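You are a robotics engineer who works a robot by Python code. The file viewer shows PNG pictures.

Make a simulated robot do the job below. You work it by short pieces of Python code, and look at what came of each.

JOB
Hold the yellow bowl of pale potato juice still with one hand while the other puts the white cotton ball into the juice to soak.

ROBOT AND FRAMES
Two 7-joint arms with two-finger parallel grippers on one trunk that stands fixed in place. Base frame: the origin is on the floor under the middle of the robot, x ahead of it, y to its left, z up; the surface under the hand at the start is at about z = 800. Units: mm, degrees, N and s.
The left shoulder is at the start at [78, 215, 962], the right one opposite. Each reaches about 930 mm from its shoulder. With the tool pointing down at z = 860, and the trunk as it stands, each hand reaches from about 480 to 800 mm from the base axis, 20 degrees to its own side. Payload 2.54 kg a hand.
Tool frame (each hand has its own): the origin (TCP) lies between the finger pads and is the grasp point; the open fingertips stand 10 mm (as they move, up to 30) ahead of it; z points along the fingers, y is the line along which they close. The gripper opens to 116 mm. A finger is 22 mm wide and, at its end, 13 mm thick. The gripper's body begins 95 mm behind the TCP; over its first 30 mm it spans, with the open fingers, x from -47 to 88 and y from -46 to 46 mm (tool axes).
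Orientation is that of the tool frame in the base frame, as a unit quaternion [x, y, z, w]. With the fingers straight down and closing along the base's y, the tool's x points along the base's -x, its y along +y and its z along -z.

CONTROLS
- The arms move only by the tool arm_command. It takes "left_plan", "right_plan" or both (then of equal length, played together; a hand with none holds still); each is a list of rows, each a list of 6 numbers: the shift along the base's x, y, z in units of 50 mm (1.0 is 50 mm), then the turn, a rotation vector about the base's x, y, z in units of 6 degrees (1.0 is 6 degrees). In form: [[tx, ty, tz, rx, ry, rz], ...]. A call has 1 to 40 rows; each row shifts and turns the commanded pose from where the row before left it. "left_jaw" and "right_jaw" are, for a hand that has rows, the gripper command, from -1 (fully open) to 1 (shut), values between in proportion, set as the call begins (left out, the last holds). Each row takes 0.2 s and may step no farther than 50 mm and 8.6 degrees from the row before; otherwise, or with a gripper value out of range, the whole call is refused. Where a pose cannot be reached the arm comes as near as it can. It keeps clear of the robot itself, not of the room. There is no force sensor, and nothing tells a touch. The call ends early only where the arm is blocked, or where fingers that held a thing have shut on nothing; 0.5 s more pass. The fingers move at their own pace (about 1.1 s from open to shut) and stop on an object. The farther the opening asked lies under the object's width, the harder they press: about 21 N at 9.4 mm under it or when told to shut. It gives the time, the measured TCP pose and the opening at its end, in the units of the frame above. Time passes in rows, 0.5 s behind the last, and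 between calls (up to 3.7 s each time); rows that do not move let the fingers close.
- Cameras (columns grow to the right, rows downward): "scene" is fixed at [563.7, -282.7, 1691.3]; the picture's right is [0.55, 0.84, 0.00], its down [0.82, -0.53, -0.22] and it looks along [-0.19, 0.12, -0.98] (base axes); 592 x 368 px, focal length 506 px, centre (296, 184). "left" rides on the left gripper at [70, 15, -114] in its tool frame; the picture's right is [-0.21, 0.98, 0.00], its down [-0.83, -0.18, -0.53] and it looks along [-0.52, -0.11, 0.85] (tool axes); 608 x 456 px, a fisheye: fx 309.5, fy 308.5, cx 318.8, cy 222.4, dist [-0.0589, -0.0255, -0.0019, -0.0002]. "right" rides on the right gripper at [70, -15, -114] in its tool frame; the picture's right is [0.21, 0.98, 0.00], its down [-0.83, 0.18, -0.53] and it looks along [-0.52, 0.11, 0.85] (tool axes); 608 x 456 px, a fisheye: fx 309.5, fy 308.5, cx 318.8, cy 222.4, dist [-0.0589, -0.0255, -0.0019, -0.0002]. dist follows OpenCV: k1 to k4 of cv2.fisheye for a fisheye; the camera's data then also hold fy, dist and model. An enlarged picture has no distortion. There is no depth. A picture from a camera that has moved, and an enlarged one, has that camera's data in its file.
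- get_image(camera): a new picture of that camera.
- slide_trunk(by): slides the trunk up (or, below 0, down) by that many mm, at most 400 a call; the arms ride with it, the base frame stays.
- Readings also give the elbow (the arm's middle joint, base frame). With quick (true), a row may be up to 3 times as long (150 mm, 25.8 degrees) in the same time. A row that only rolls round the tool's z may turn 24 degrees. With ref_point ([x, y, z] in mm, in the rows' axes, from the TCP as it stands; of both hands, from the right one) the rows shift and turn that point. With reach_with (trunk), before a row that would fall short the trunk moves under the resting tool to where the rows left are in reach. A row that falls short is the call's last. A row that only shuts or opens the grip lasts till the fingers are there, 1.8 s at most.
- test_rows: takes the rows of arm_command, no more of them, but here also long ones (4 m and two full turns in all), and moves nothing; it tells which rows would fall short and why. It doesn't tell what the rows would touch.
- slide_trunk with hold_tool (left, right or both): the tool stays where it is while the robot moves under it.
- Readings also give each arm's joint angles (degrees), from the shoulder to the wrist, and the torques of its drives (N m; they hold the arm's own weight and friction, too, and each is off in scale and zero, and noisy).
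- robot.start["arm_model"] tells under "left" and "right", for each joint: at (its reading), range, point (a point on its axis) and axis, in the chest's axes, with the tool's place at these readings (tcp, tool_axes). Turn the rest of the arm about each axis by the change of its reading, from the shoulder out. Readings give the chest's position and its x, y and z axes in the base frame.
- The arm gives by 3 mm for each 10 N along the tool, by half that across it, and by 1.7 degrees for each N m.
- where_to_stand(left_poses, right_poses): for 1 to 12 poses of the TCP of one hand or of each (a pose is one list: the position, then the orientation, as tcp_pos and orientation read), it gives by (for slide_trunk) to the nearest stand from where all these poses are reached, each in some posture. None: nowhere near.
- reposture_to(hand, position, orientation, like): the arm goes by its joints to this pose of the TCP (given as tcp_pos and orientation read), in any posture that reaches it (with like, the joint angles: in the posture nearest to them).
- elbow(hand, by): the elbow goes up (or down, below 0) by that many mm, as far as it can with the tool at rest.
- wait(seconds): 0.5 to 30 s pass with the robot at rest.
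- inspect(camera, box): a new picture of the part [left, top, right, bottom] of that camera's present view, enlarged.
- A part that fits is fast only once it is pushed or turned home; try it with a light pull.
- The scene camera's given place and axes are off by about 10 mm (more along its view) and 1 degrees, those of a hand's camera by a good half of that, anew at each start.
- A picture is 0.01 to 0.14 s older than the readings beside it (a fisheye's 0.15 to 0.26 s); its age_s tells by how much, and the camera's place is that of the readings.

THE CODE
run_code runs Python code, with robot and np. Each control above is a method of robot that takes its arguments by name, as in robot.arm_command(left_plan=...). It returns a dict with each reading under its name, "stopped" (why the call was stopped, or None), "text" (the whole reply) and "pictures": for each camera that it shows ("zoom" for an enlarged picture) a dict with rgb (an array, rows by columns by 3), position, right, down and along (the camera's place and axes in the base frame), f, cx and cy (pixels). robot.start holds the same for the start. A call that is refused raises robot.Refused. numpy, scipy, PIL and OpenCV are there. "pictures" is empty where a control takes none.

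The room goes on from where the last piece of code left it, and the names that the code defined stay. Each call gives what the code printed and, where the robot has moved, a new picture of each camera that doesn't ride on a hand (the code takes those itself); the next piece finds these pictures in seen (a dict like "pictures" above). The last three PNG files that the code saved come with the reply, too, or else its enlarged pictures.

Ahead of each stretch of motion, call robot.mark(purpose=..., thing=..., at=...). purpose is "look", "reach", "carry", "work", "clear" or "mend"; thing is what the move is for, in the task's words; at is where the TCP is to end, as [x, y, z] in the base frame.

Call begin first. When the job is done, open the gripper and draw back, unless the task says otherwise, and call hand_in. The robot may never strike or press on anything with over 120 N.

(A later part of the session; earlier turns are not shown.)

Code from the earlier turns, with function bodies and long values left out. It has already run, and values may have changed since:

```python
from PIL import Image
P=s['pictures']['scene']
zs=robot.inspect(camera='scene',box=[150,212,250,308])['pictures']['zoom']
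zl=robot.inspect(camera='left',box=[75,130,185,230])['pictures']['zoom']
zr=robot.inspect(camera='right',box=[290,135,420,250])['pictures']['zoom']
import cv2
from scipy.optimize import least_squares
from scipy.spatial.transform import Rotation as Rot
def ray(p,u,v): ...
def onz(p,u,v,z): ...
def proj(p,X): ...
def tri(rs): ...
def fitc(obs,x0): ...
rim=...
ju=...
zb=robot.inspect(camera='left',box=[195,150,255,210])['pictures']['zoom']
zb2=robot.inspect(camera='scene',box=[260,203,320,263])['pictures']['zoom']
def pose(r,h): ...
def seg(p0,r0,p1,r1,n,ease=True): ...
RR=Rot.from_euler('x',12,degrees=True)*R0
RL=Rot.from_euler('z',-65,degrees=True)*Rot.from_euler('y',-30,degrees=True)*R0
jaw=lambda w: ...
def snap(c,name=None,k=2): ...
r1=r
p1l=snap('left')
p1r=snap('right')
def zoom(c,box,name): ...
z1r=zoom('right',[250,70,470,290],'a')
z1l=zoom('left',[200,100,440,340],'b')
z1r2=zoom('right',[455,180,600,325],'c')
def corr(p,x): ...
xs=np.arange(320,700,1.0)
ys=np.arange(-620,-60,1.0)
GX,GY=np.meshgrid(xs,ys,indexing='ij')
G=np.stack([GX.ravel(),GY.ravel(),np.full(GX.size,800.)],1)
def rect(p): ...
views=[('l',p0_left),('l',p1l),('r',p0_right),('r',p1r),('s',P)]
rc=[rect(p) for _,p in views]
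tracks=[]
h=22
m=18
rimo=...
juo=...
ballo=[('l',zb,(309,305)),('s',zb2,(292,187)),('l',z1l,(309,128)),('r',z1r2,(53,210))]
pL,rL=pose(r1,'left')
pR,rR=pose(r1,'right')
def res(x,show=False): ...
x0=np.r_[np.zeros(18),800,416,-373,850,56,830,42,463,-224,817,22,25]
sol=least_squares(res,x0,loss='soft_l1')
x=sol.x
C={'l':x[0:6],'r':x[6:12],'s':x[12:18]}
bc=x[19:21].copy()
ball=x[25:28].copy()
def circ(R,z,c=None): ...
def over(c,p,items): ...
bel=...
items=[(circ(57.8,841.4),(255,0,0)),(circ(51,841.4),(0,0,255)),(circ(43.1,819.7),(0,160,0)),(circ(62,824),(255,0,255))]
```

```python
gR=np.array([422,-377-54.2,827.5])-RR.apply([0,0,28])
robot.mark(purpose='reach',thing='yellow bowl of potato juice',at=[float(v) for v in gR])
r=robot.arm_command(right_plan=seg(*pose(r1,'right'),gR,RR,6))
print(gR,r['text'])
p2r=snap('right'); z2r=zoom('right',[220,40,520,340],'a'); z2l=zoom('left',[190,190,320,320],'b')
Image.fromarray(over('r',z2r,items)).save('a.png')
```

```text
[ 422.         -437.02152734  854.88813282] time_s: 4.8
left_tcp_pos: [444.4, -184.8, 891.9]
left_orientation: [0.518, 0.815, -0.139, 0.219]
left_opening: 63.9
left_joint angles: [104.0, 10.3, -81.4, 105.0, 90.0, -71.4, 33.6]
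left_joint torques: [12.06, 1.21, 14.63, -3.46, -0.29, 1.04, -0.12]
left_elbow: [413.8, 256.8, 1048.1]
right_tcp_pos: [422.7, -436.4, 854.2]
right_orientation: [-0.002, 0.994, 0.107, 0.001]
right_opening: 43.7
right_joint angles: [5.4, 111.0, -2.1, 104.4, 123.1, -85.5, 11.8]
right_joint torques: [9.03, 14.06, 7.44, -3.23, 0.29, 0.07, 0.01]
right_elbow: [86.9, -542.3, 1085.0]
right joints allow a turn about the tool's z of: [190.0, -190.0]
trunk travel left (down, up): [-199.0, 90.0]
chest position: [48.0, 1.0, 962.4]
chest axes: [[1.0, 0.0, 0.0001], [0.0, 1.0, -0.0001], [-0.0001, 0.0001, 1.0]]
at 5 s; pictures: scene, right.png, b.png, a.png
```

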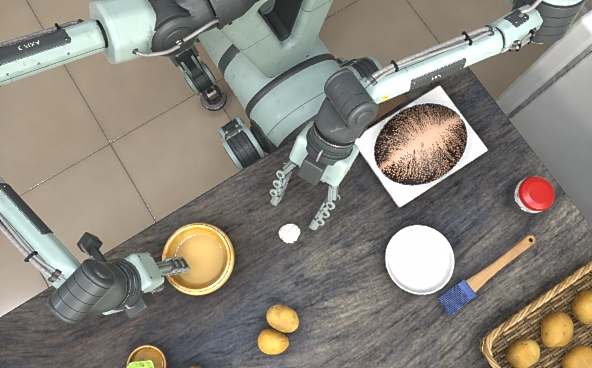

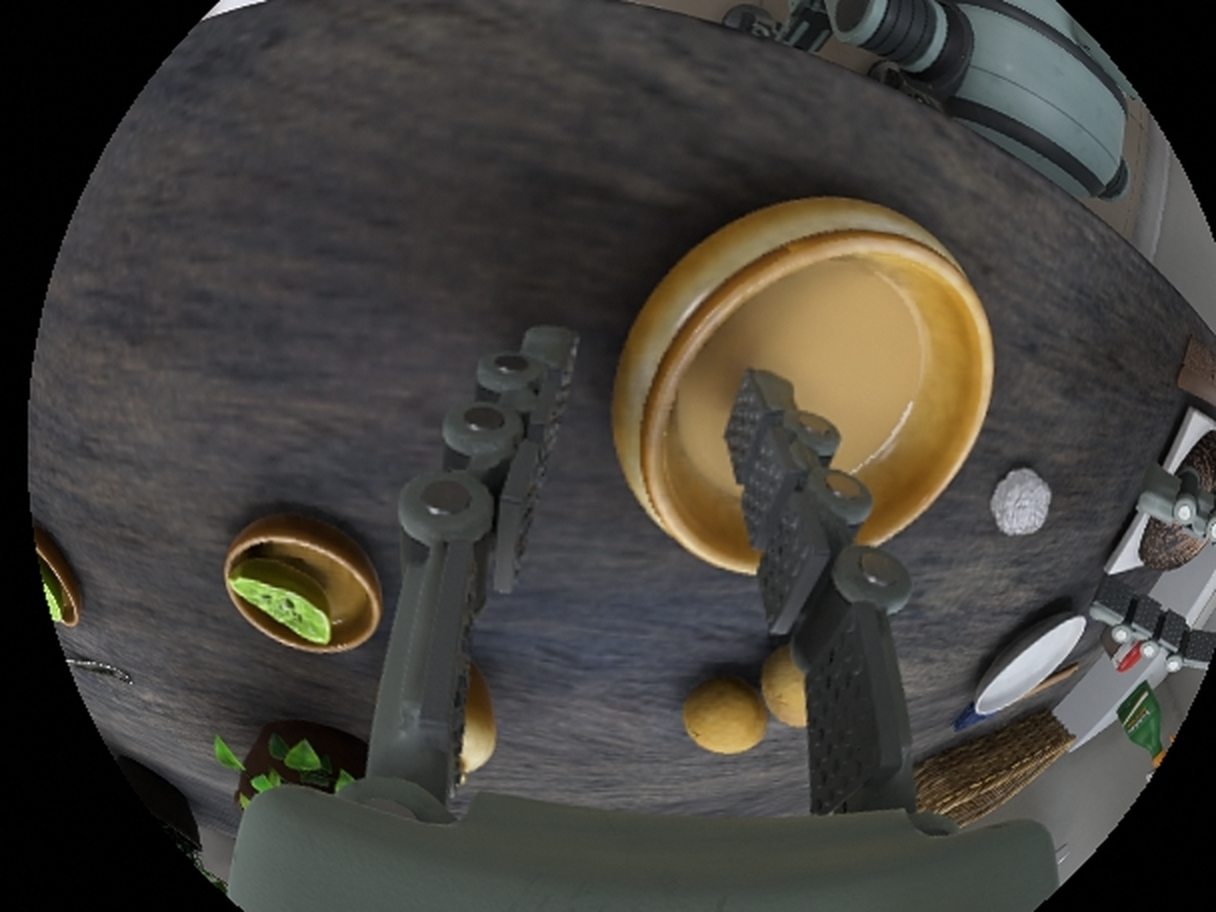

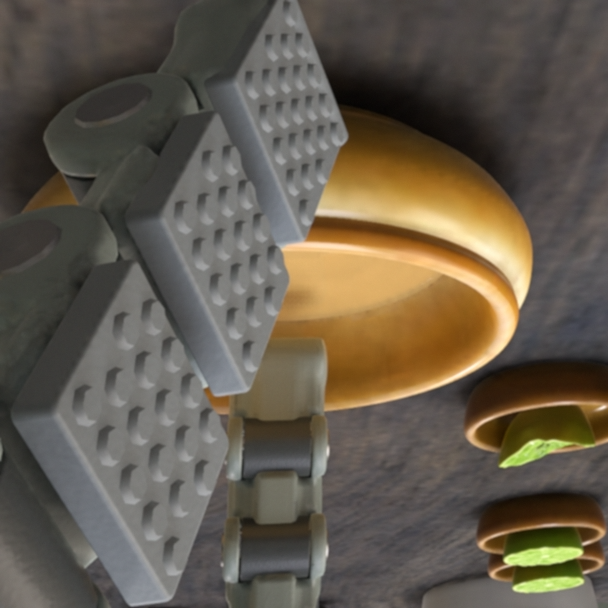

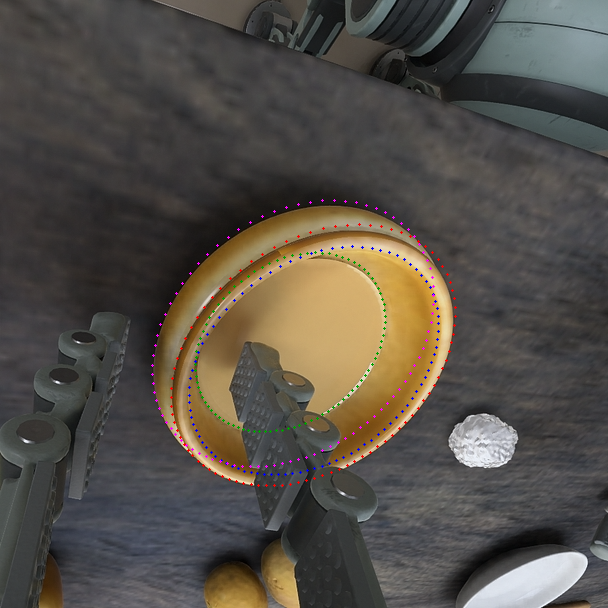

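```python
r2=r
print(proj(corr(z2l,C['l']),pose(r,'right')[0]+pose(r,'right')[1].apply([[-11,26,29],[11,26,29]])))
robot.mark(purpose='work',thing='hold the yellow bowl still',at=[float(v) for v in gR])
r=robot.arm_command(right_plan=[[0]*6],right_jaw=jaw(6))
print(r['text'])
z3r=zoom('right',[220,40,520,340],'a'); z3l=zoom('left',[190,190,320,320],'b')
```

```text
[[323.38830696 337.23386413]
 [236.89210473 337.96574152]]
time_s: 6.2
left_tcp_pos: [444.5, -184.9, 891.8]
left_orientation: [0.518, 0.815, -0.139, 0.219]
left_opening: 63.9
left_joint angles: [104.0, 10.3, -81.4, 105.0, 90.0, -71.4, 33.6]
left_joint torques: [12.08, 1.21, 14.44, -3.39, -0.28, 1.0, -0.1]
left_elbow: [413.8, 256.8, 1048.1]
right_tcp_pos: [422.7, -436.7, 853.8]
right_orientation: [0.002, 0.994, 0.106, 0.001]
right_opening: 13.4
right_joint angles: [5.6, 111.0, -2.4, 104.5, 123.0, -85.4, 12.3]
right_joint torques: [9.46, 14.1, 8.24, -3.31, 0.6, 0.1, 0.01]
right_elbow: [86.9, -542.3, 1085.0]
right joints allow a turn about the tool's z of: [190.0, -190.0]
trunk travel left (down, up): [-199.0, 90.0]
chest position: [48.0, 0.8, 962.3]
chest axes: [[1.0, 0.0, 0.0], [0.0, 1.0, 0.0001], [0.0, -0.0001, 1.0]]
at 7 s; pictures: scene, a.png, b.png
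```

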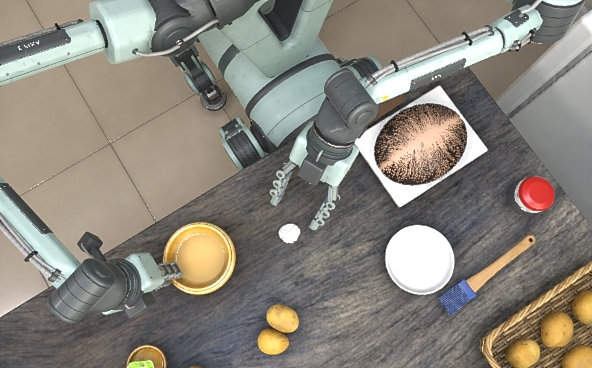

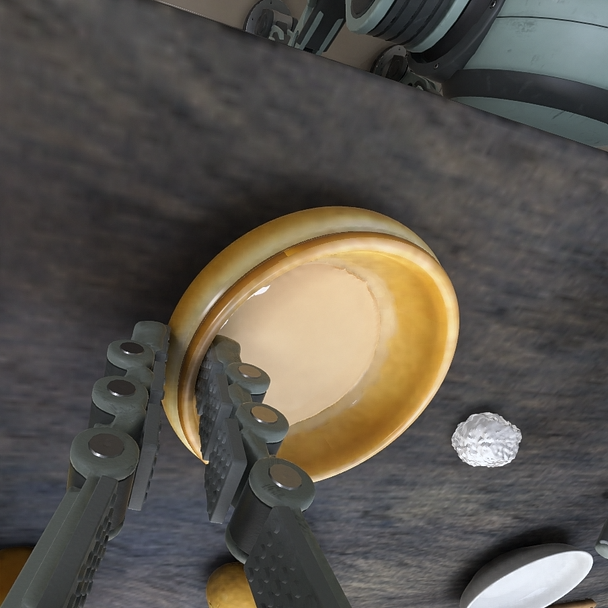

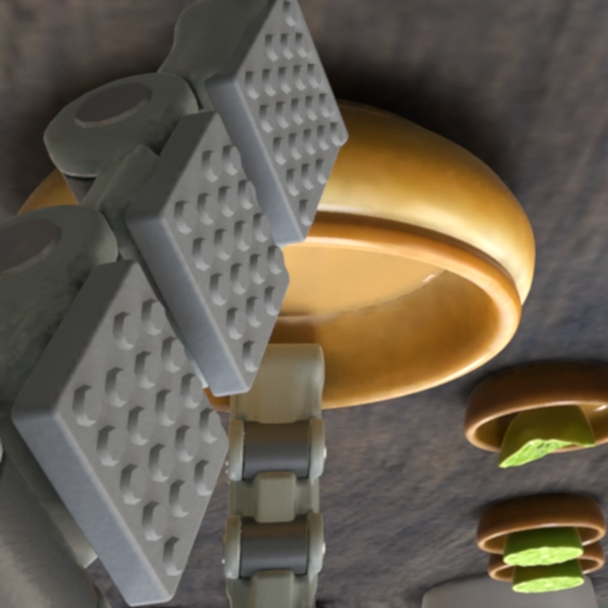

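```python
gL=ball+[0,0,3.0]-RL.apply([0,0,23])
robot.mark(purpose='reach',thing='white cotton ball',at=[float(v) for v in gL])
r=robot.arm_command(left_plan=seg(*pose(r,'left'),gL,RL,5))
print(gL,r['text'])
z4l=zoom('left',[200,80,440,320],'a'); z4r=zoom('right',[470,190,590,310],'b'); z4s=zoom('scene',[140,180,340,310],'c')
```

```text
[ 462.46406754 -210.03986507  835.20289122] time_s: 8.0
left_tcp_pos: [463.1, -211.4, 834.1]
left_orientation: [0.52, 0.814, -0.139, 0.217]
left_opening: 63.9
left_joint angles: [99.2, 6.6, -86.7, 101.1, 84.3, -66.7, 32.7]
left_joint torques: [12.69, 1.34, 14.96, -2.31, -0.3, 1.12, -0.06]
left_elbow: [422.8, 237.4, 1019.1]
right_tcp_pos: [422.7, -436.5, 853.8]
right_orientation: [0.002, 0.994, 0.106, 0.001]
right_opening: 13.4
right_joint angles: [5.6, 110.9, -2.5, 104.6, 123.0, -85.2, 12.3]
right_joint torques: [8.75, 14.66, 8.3, -3.59, 0.49, 0.09, 0.03]
right_elbow: [85.3, -543.3, 1087.9]
left joints allow a turn about the tool's z of: [200.0, -140.0]
trunk travel left (down, up): [-199.0, 90.0]
chest position: [48.7, 0.4, 961.7]
chest axes: [[1.0, 0.0, -0.0001], [0.0, 1.0, 0.0002], [0.0001, -0.0002, 1.0]]
at 8 s; pictures: scene, a.png, b.png, c.png
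```

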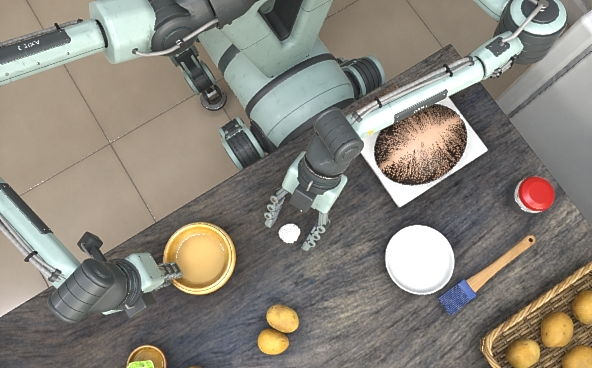

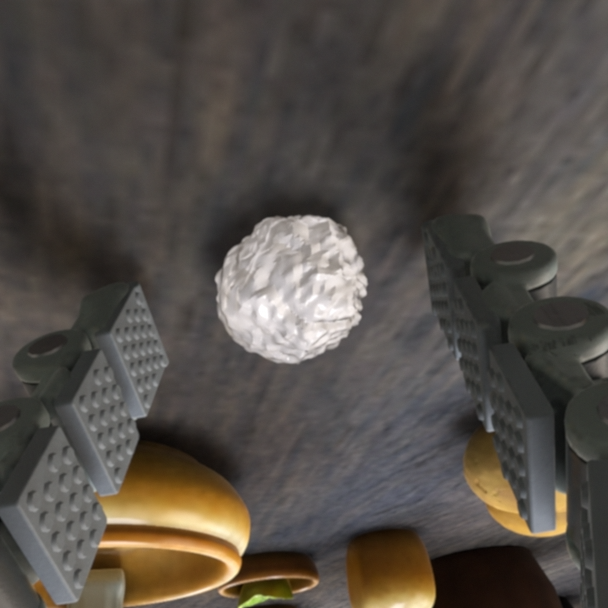

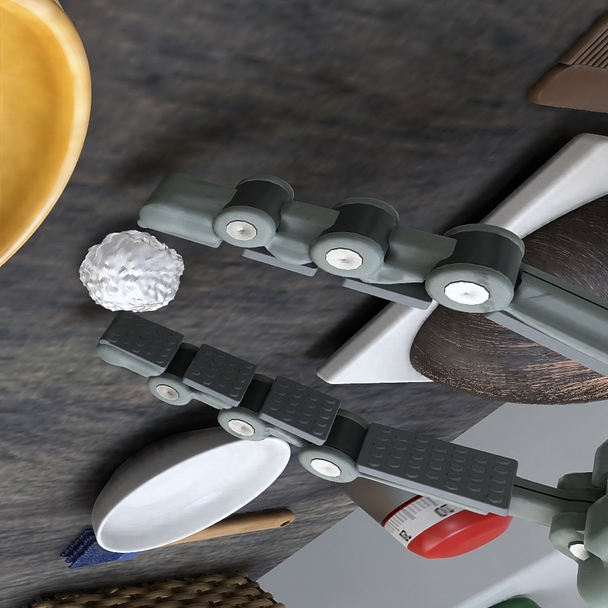

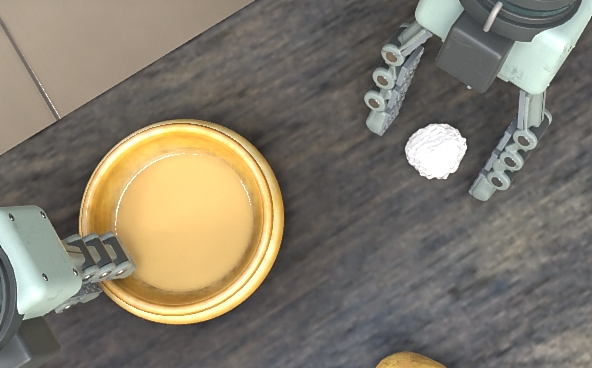

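```python
p,q=pose(r,'left')
X,e=tri([ray(corr(z4l,C['l']),292,289),ray(corr(z4r,C['r']),131,271),ray(corr(z4s,C['s']),436,151)])
print(X,e,q.inv().apply(X-p))
X,e=tri([ray(corr(z4l,C['l']),422,229),ray(corr(z4r,C['r']),117,311)])
print(X,e,q.inv().apply(X-p))
print(p+q.apply([10.5,0,29]))
```

```text
[ 467.94453057 -220.73520886  812.57346735] [np.float64(1.7442430701455687), np.float64(1.729668243046442), np.float64(0.20557570015203952)] [ 1.61249954  0.48644849 23.89917199]
[ 493.72918424 -202.95238788  807.51453037] [np.float64(2.114804834682853), np.float64(2.114804834682785)] [ 8.72005108 31.35976937 25.6285358 ]
[ 465.32759319 -216.25461464  803.72368447]
at 8 s; pictures: none, as the robot has not moved
```

```python
r=robot.arm_command(left_plan=[[0]*6],left_jaw=jaw(27))
print(r['text'])
z5l=zoom('left',[200,80,440,320],'a'); z5r=zoom('right',[470,190,590,310],'b'); z5s=zoom('scene',[140,180,340,310],'c')
```

```text
time_s: 9.2
left_tcp_pos: [463.0, -211.4, 834.0]
left_orientation: [0.52, 0.814, -0.139, 0.217]
left_opening: 27.2
left_joint angles: [99.2, 6.6, -86.7, 101.1, 84.3, -66.7, 32.7]
left_joint torques: [12.94, 0.6, 15.18, -2.61, -0.27, 0.99, -0.1]
left_elbow: [422.8, 237.4, 1019.1]
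right_tcp_pos: [422.7, -436.5, 853.8]
right_orientation: [0.002, 0.994, 0.106, 0.001]
right_opening: 13.4
right_joint angles: [5.6, 110.9, -2.5, 104.6, 122.9, -85.2, 12.3]
right_joint torques: [8.91, 14.93, 8.21, -3.65, 0.51, 0.08, -0.01]
right_elbow: [85.3, -543.3, 1087.9]
left joints allow a turn about the tool's z of: [200.0, -140.0]
trunk travel left (down, up): [-199.0, 90.0]
chest position: [48.6, 0.4, 961.7]
chest axes: [[1.0, 0.0, -0.0001], [0.0, 1.0, 0.0001], [0.0001, -0.0001, 1.0]]
at 9 s; pictures: scene, a.png, b.png, c.png
```

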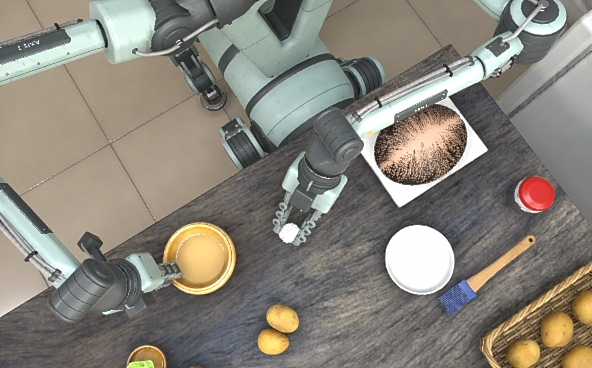

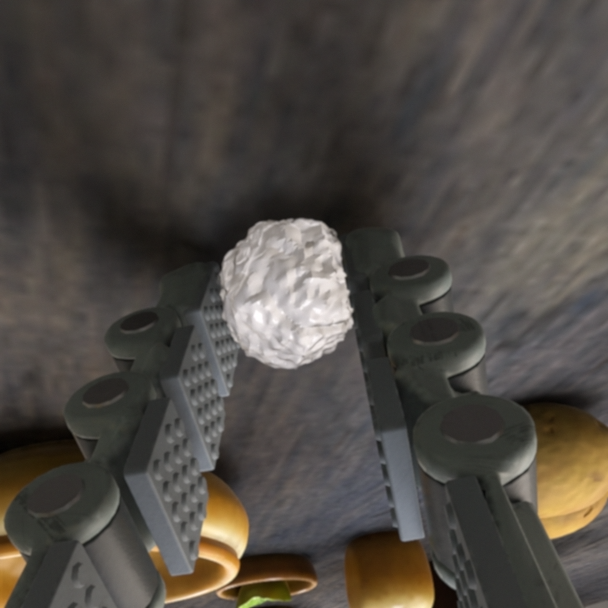

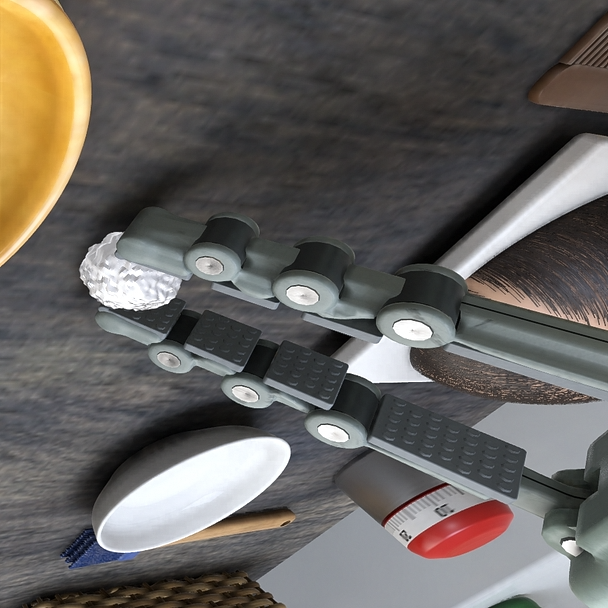

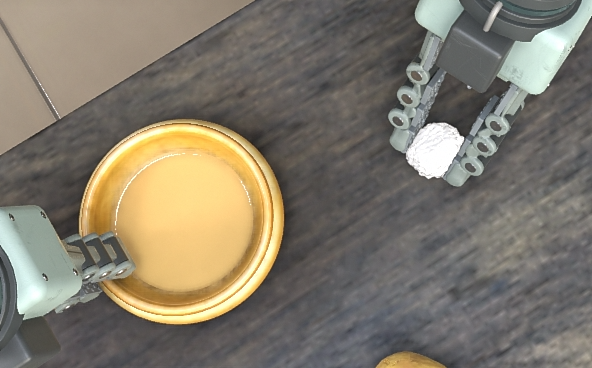

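```python
from scipy.interpolate import CubicSpline
def bez(pts,n):
    pts=np.array(pts,float); t=np.linspace(0,1,n+1); t=0.5*t+0.5*(3*t**2-2*t**3)
    B=np.stack([(1-t)**3,3*t*(1-t)**2,3*t**2*(1-t),t**3],1)@pts
    return [list(np.r_[d/50,0,0,0]) for d in np.diff(B,axis=0)],B
p,q=pose(r,'left'); off=q.apply([1.5,0,24])
eL=np.array([423,-372,866])-off
L,B=bez([p,p+[0,0,95],eL+[0,8,55],eL],12)
print((B+off).round())
t=robot.test_rows(left_plan=L+[[0,0,-0.8,0,0,0]])['text']; print(t)
if 'every row' in t:
    robot.mark(purpose='carry',thing='white cotton ball',at=[float(v) for v in eL])
    r=robot.arm_command(left_plan=L)
    print(r['text'])
    z6l=zoom('left',[170,40,470,340],'a'); z6r=zoom('right',[260,70,540,350],'b'); z6s=zoom('scene',[120,190,300,310],'c')
```

```text
[[ 467. -221.  812.]
 [ 467. -222.  826.]
 [ 466. -227.  843.]
 [ 463. -236.  860.]
 [ 458. -251.  876.]
 [ 452. -271.  888.]
 [ 445. -294.  895.]
 [ 438. -316.  898.]
 [ 432. -337.  896.]
 [ 428. -353.  891.]
 [ 425. -364.  883.]
 [ 423. -370.  874.]
 [ 423. -372.  866.]]
every row is in reach
time_s: 12.1
left_tcp_pos: [417.0, -360.9, 888.3]
left_orientation: [0.52, 0.814, -0.139, 0.217]
left_opening: 27.2
left_joint angles: [106.4, -18.7, -83.2, 76.5, 88.6, -69.5, 33.9]
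left_joint torques: [10.96, 4.0, 14.07, -3.71, -0.29, 1.03, -0.14]
left_elbow: [390.7, 85.3, 1055.5]
right_tcp_pos: [422.7, -436.5, 853.7]
right_orientation: [0.002, 0.994, 0.106, 0.001]
right_opening: 13.4
right_joint angles: [5.6, 110.9, -2.6, 104.6, 122.8, -85.1, 12.3]
right_joint torques: [8.73, 14.97, 8.23, -3.87, 0.51, 0.07, -0.05]
right_elbow: [85.3, -543.3, 1087.9]
left joints allow a turn about the tool's z of: [200.0, -140.0]
trunk travel left (down, up): [-199.0, 90.0]
chest position: [48.7, -0.4, 963.8]
chest axes: [[1.0, 0.0, -0.0001], [0.0, 1.0, 0.0001], [0.0001, -0.0001, 1.0]]
at 12 s; pictures: scene, a.png, b.png, c.png
```

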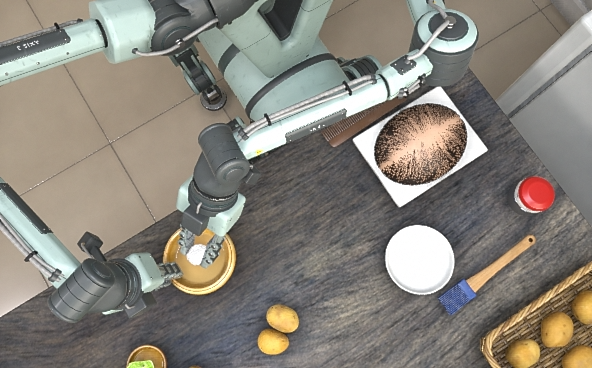

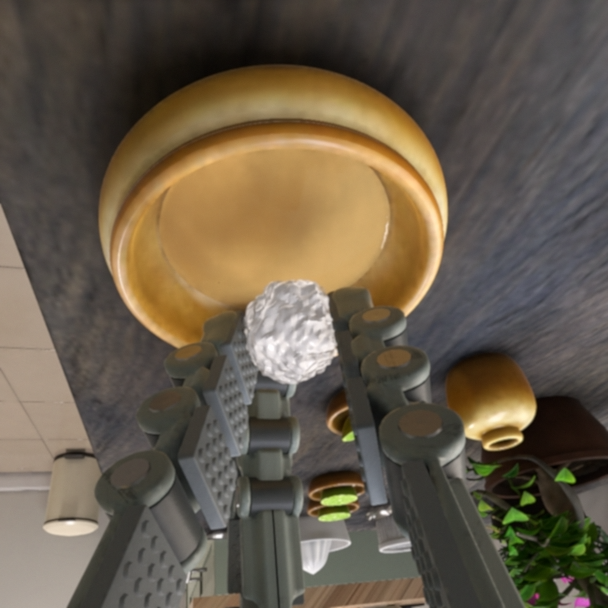

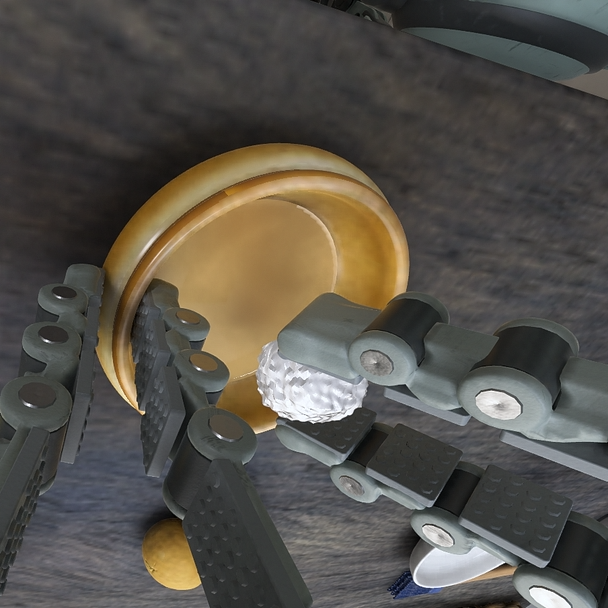

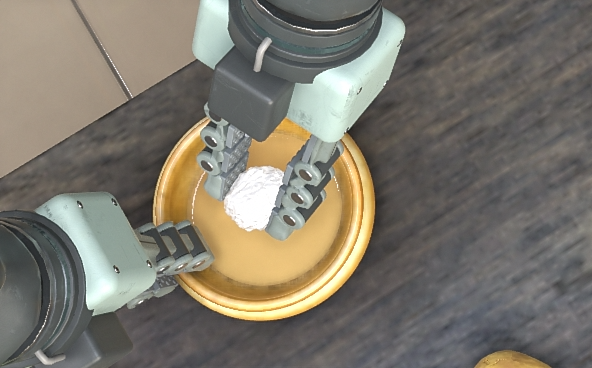

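```python
cl,cr,cs=corr(z6l,C['l']),corr(z6r,C['r']),corr(z6s,C['s'])
print(fitc([(cl,[(159,225),(389,215),(200,292),(362,275)]),(cr,[(280,198),(338,260),(245,376),(322,220)]),(cs,[(192,215),(340,205),(265,286)])],[422,-374,820,43]))
print(fitc([(cl,[(110,250),(443,235),(280,123),(150,325),(420,300)]),(cr,[(300,169),(409,270),(112,350),(150,250)]),(cs,[(153,215),(260,313)])],[422,-374,840,57]))
print(tri([ray(cl,291,331),ray(cr,312,375),ray(cs,257,198)]))
p,q=pose(r,'left'); print(p+off, p+q.apply([10.5,0,28.5]))
```

```text
(array([ 422. , -375.2,  822.4,   42. ]), array([ 1.7, -0.8,  0.9, -1.4, -1. , -0.1,  0.9, -0.9, -1. ,  0.4,  1.3]))
(array([ 422.1, -375.4,  841.4,   57.1]), array([ 1. , -1.2,  0.8, -0.2, -0.6, -2. ,  0.4,  0.6, -0.8,  1.1,  1. ]))
(array([ 422.69027377, -371.05734184,  867.92344879]), [np.float64(1.9814998341116103), np.float64(2.145244842654338), np.float64(0.22726370690168254)])
[ 421.46519433 -370.57372319  866.74237677] [ 419.12317316 -365.52849433  858.357235  ]
at 12 s; pictures: none, as the robot has not moved
```

```python
p,q=pose(r,'left'); dL=p+[0.5,-1.5,-37]
robot.mark(purpose='carry',thing='white cotton ball',at=[float(v) for v in dL])
r=robot.arm_command(left_plan=seg(p,q,dL,q,5))
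print(r['text'])
z7l=zoom('left',[170,40,470,340],'a'); z7r=zoom('right',[290,90,510,310],'b'); z7s=zoom('scene',[120,190,300,310],'c')
```

```text
time_s: 13.6
left_tcp_pos: [419.2, -361.8, 850.3]
left_orientation: [0.52, 0.814, -0.139, 0.217]
left_opening: 27.2
left_joint angles: [104.0, -18.6, -86.9, 78.1, 86.5, -66.2, 35.5]
left_joint torques: [11.64, 3.59, 14.66, -3.2, -0.23, 0.8, -0.07]
left_elbow: [390.7, 87.1, 1040.5]
right_tcp_pos: [422.7, -436.5, 853.8]
right_orientation: [0.002, 0.994, 0.106, 0.001]
right_opening: 13.4
right_joint angles: [5.6, 111.0, -2.4, 104.6, 122.9, -85.2, 12.3]
right_joint torques: [9.12, 15.02, 8.24, -3.65, 0.48, 0.13, 0.04]
right_elbow: [85.3, -543.3, 1087.9]
left joints allow a turn about the tool's z of: [200.0, -140.0]
trunk travel left (down, up): [-199.0, 90.0]
chest position: [48.7, -1.0, 961.6]
chest axes: [[1.0, 0.0, -0.0001], [0.0, 1.0, 0.0002], [0.0001, -0.0002, 1.0]]
at 15 s; pictures: scene, a.png, b.png, c.png
```

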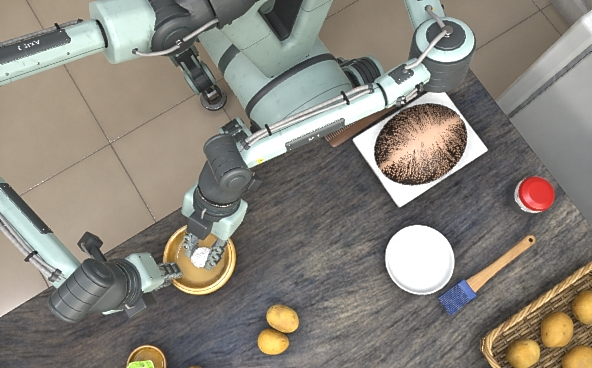

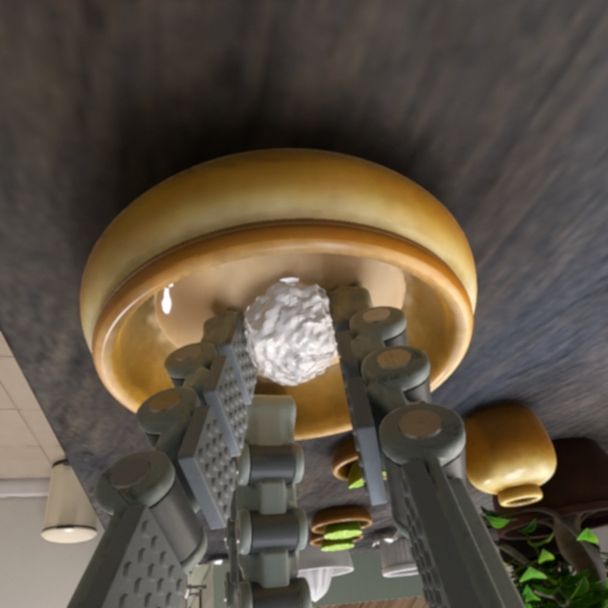

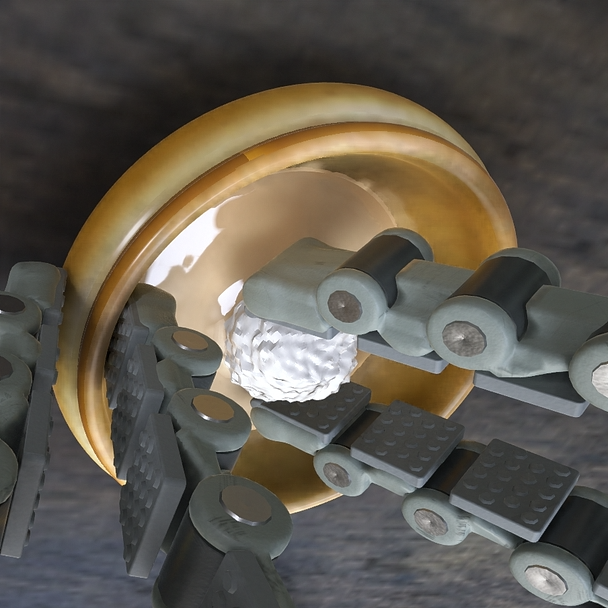

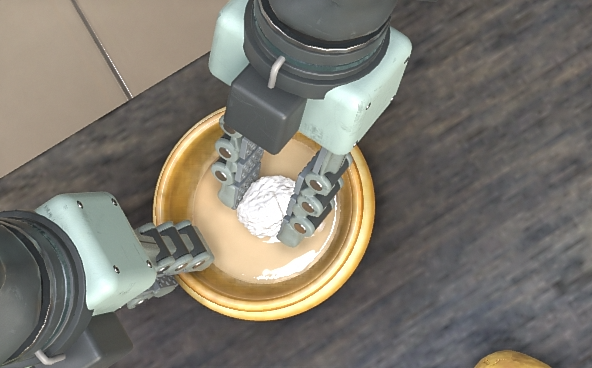

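```python
p,q=pose(r,'left'); upL=p+[-25,110,130]
robot.mark(purpose='clear',thing='white cotton ball',at=[float(v) for v in upL])
r=robot.arm_command(left_plan=[[0]*6],left_jaw=jaw(47))
print(r['text'])
z8l=zoom('left',[170,40,470,340],'a'); z8r=zoom('right',[290,90,510,310],'b'); z8s=zoom('scene',[120,190,300,310],'c')
```

```text
time_s: 15.8
left_tcp_pos: [418.9, -361.9, 850.5]
left_orientation: [0.52, 0.814, -0.139, 0.217]
left_opening: 47.0
left_joint angles: [104.0, -18.7, -86.9, 78.1, 86.6, -66.2, 35.5]
left_joint torques: [11.4, 3.7, 14.44, -3.2, -0.27, 0.99, -0.12]
left_elbow: [390.7, 87.1, 1040.5]
right_tcp_pos: [422.7, -436.5, 853.7]
right_orientation: [0.002, 0.994, 0.106, 0.001]
right_opening: 13.4
right_joint angles: [5.6, 111.0, -2.5, 104.6, 122.9, -85.2, 12.3]
right_joint torques: [9.29, 14.74, 8.31, -3.69, 0.52, 0.08, 0.0]
right_elbow: [85.3, -543.3, 1087.9]
left joints allow a turn about the tool's z of: [200.0, -140.0]
trunk travel left (down, up): [-199.0, 90.0]
chest position: [48.7, -1.0, 961.6]
chest axes: [[1.0, 0.0, -0.0001], [0.0, 1.0, 0.0001], [0.0001, -0.0001, 1.0]]
at 16 s; pictures: scene, a.png, b.png, c.png
```

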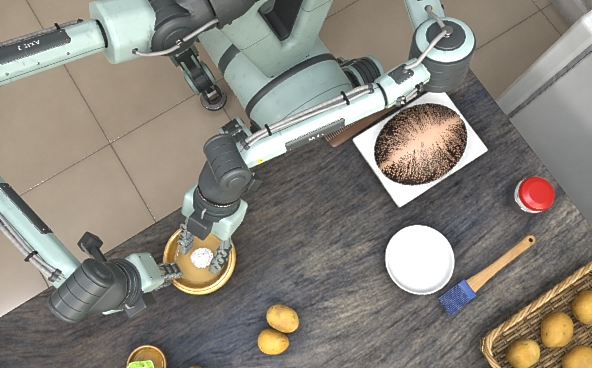

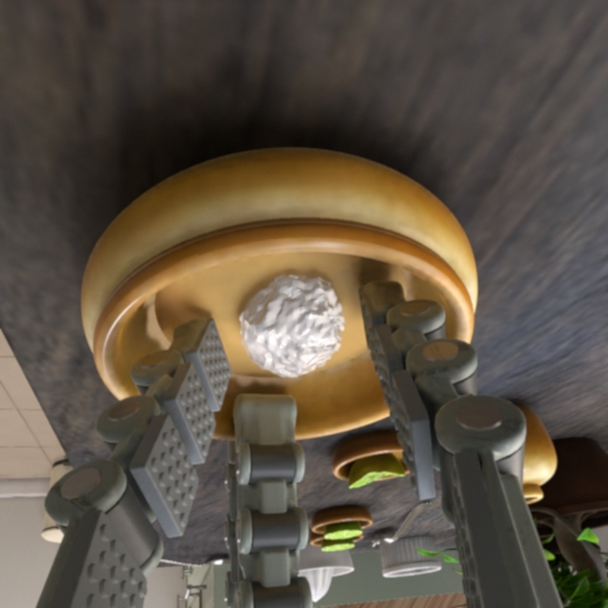

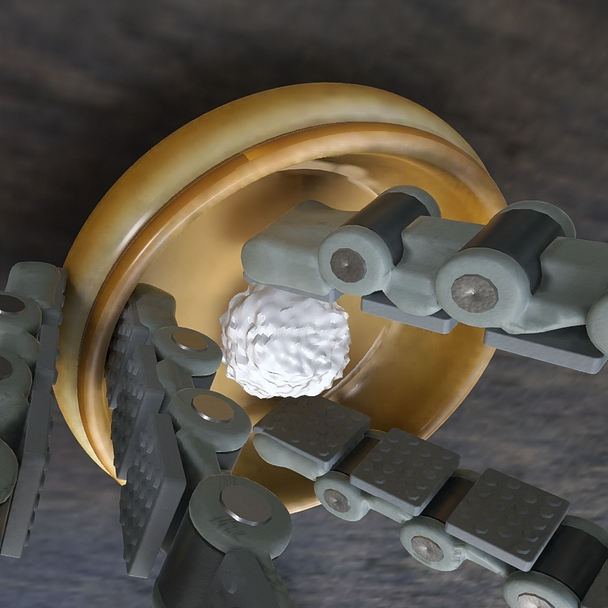

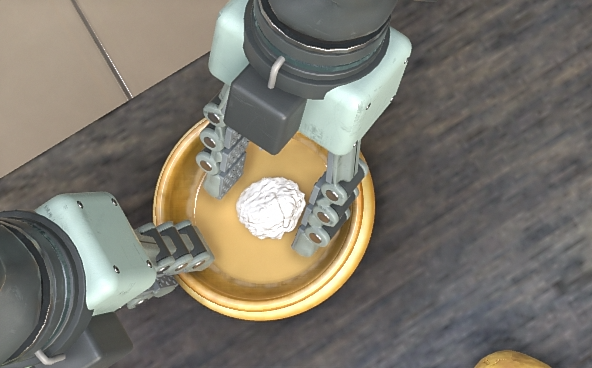

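```python
p,q=pose(r,'left')
L,B=bez([p,p+[0,3,80],upL+[10,-50,-10],upL],9)
t=robot.test_rows(left_plan=L)['text']; print(t,B.round())
if 'every row' in t:
    r=robot.arm_command(left_plan=L)
    print(r['text'])
    z9l=zoom('left',[220,60,420,260],'a'); z9r=zoom('right',[290,90,510,310],'b'); z9s=zoom('scene',[120,190,300,310],'c')
```

```text
every row is in reach [[ 419. -362.  850.]
 [ 419. -360.  867.]
 [ 418. -356.  889.]
 [ 416. -347.  911.]
 [ 412. -333.  932.]
 [ 408. -315.  950.]
 [ 404. -297.  963.]
 [ 400. -278.  972.]
 [ 396. -263.  978.]
 [ 394. -252.  980.]]
time_s: 18.1
left_tcp_pos: [395.4, -251.0, 979.2]
left_orientation: [0.519, 0.814, -0.139, 0.218]
left_opening: 47.0
left_joint angles: [112.5, -2.3, -73.4, 93.9, 96.3, -78.7, 36.9]
left_joint torques: [10.91, 4.31, 14.13, -4.58, -0.24, 0.84, -0.16]
left_elbow: [398.5, 182.4, 1101.8]
right_tcp_pos: [422.7, -436.5, 853.7]
right_orientation: [0.002, 0.994, 0.106, 0.001]
right_opening: 13.4
right_joint angles: [5.6, 111.0, -2.4, 104.5, 123.0, -85.3, 12.3]
right_joint torques: [9.77, 14.31, 7.96, -3.33, 0.43, 0.17, 0.0]
right_elbow: [86.0, -542.8, 1083.8]
left joints allow a turn about the tool's z of: [210.0, -170.0]
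trunk travel left (down, up): [-199.0, 90.0]
chest position: [48.2, 0.2, 960.7]
chest axes: [[1.0, 0.0, -0.0001], [0.0, 1.0, 0.0003], [0.0001, -0.0003, 1.0]]
at 18 s; pictures: scene, a.png, b.png, c.png
```

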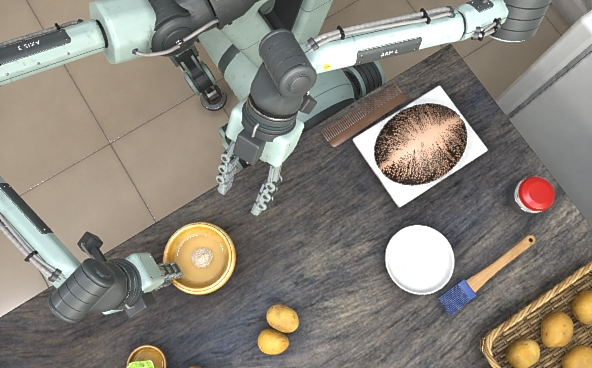

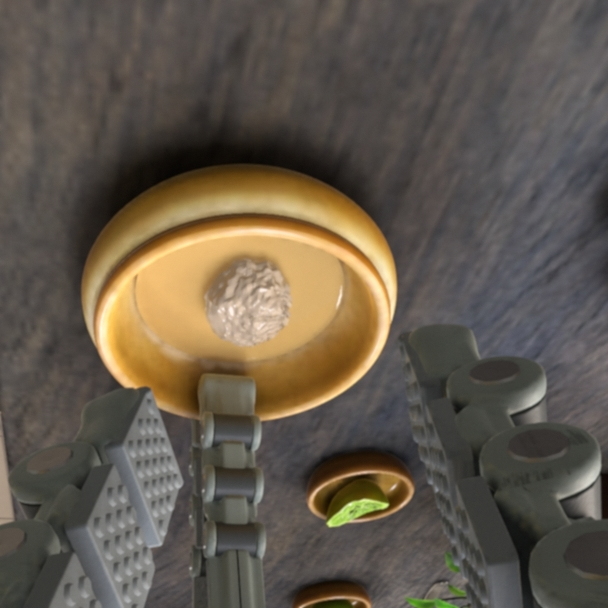

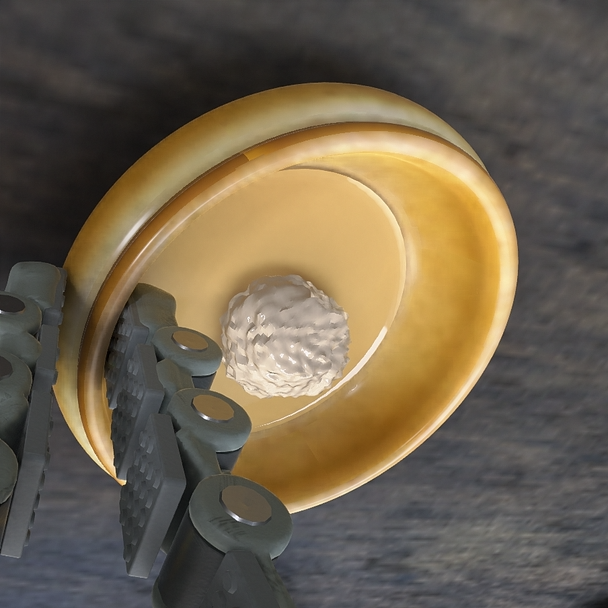

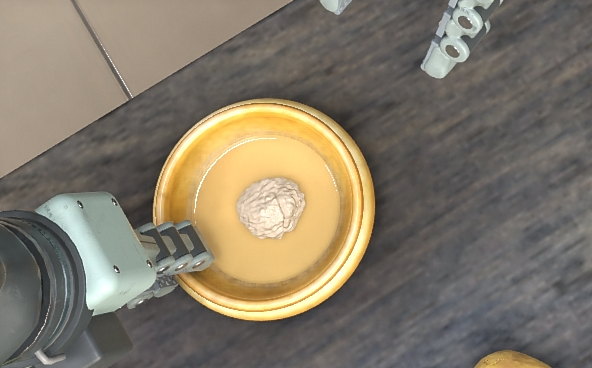

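```python
p,q=pose(r,'right'); upR=p+[-25,-35,130]
Rr,B=bez([p,p+[0,-6,55],upR+[12,14,-35],upR],8)
t=robot.test_rows(right_plan=Rr)['text']; print(t,B.round())
if 'every row' in t:
    robot.mark(purpose='clear',thing='yellow bowl of potato juice',at=[float(v) for v in upR])
    r=robot.arm_command(right_plan=[[0]*6],right_jaw=jaw(36))
    print(r['right_opening'],r['stopped'])
    if r['right_opening']>32:
        r=robot.arm_command(right_plan=Rr)
        print(r['text'])
    zAl=zoom('left',[220,60,420,260],'a'); zAr=snap('right','b'); zAs=zoom('scene',[140,190,330,310],'c')
```

```text
every row is in reach [[ 423. -436.  854.]
 [ 422. -438.  867.]
 [ 421. -441.  885.]
 [ 419. -446.  906.]
 [ 415. -451.  926.]
 [ 410. -457.  945.]
 [ 405. -463.  962.]
 [ 401. -468.  975.]
 [ 398. -472.  984.]]
36.0 None
time_s: 21.0
left_tcp_pos: [395.6, -250.6, 979.5]
left_orientation: [0.521, 0.814, -0.139, 0.216]
left_opening: 47.0
left_joint angles: [112.4, -2.3, -73.4, 94.0, 96.2, -78.7, 36.9]
left_joint torques: [11.24, 3.99, 13.86, -4.46, -0.3, 0.93, -0.11]
left_elbow: [396.1, 181.7, 1101.4]
right_tcp_pos: [398.0, -471.3, 986.1]
right_orientation: [0.002, 0.994, 0.106, 0.002]
right_opening: 36.0
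right_joint angles: [10.7, 118.0, 3.7, 91.7, 131.2, -101.8, 6.3]
right_joint torques: [7.08, 15.37, 7.19, -4.32, 0.37, -0.03, 0.0]
right_elbow: [67.6, -521.9, 1129.5]
right joints allow a turn about the tool's z of: [190.0, -180.0]
trunk travel left (down, up): [-199.0, 90.0]
chest position: [48.6, 0.1, 963.5]
chest axes: [[1.0, 0.0, 0.0], [0.0, 1.0, 0.0], [0.0, 0.0, 1.0]]
at 21 s; pictures: scene, a.png, b.png, c.png
```

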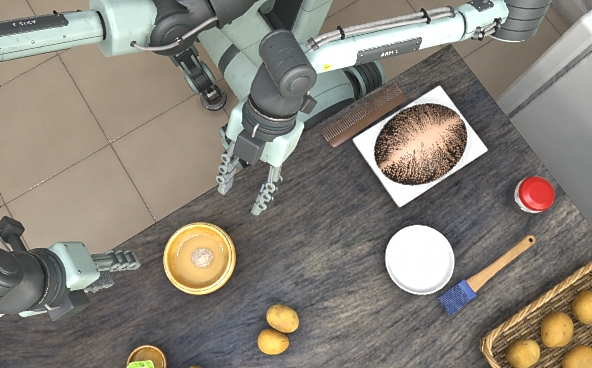

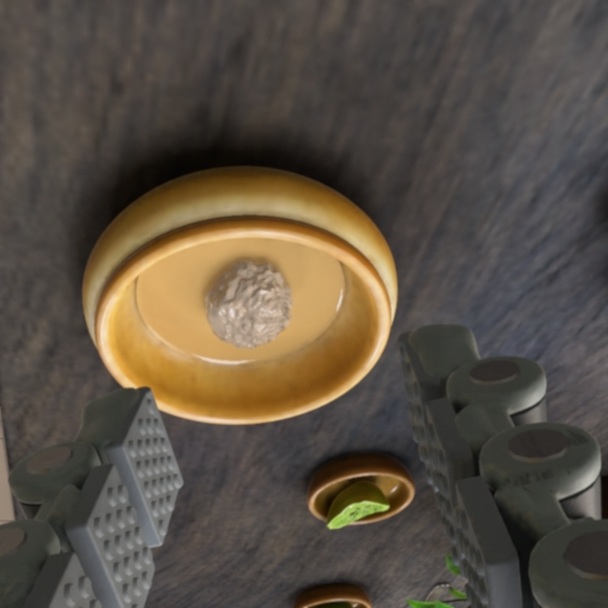

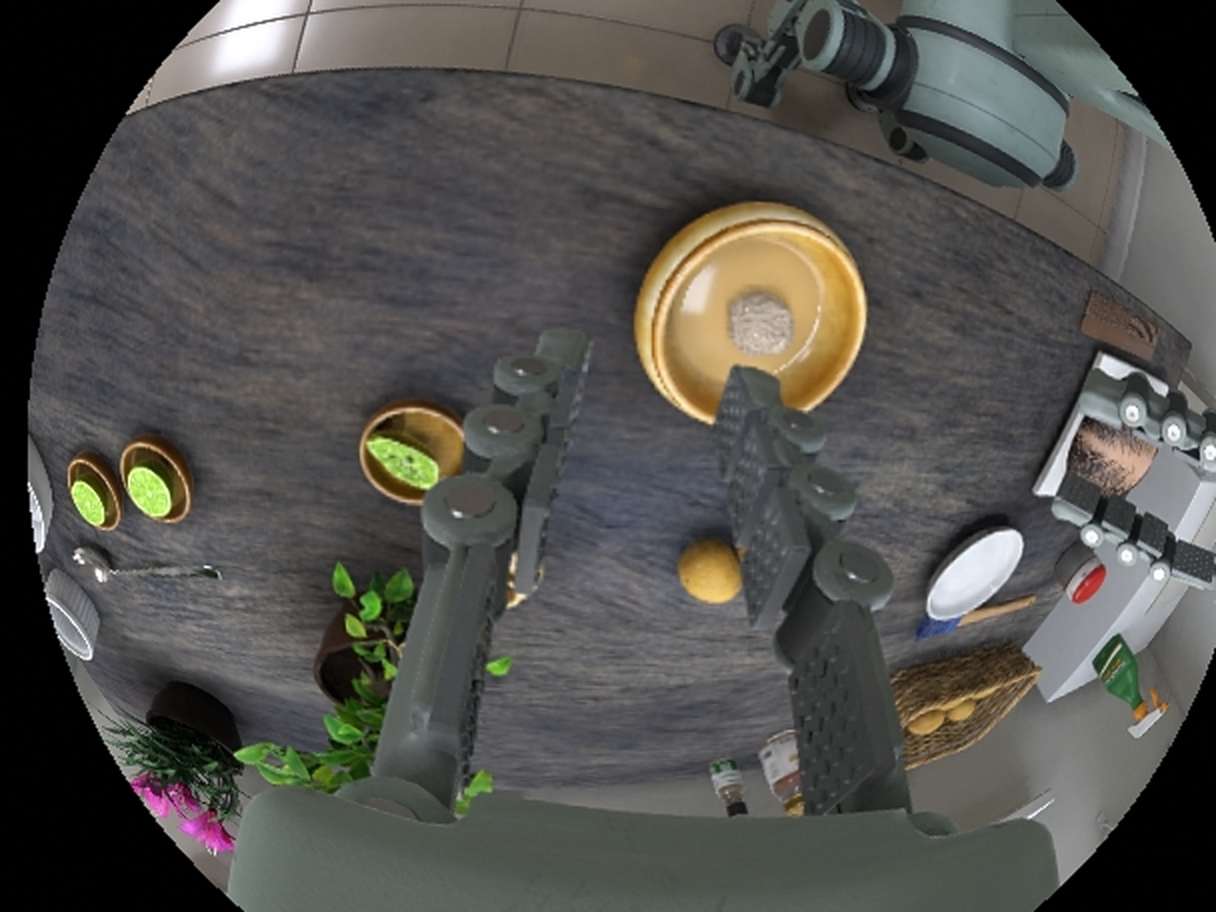

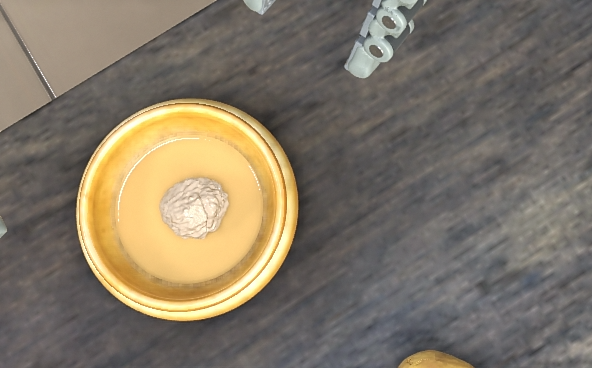

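Request:
hand_in()

```text
Handed in.
```

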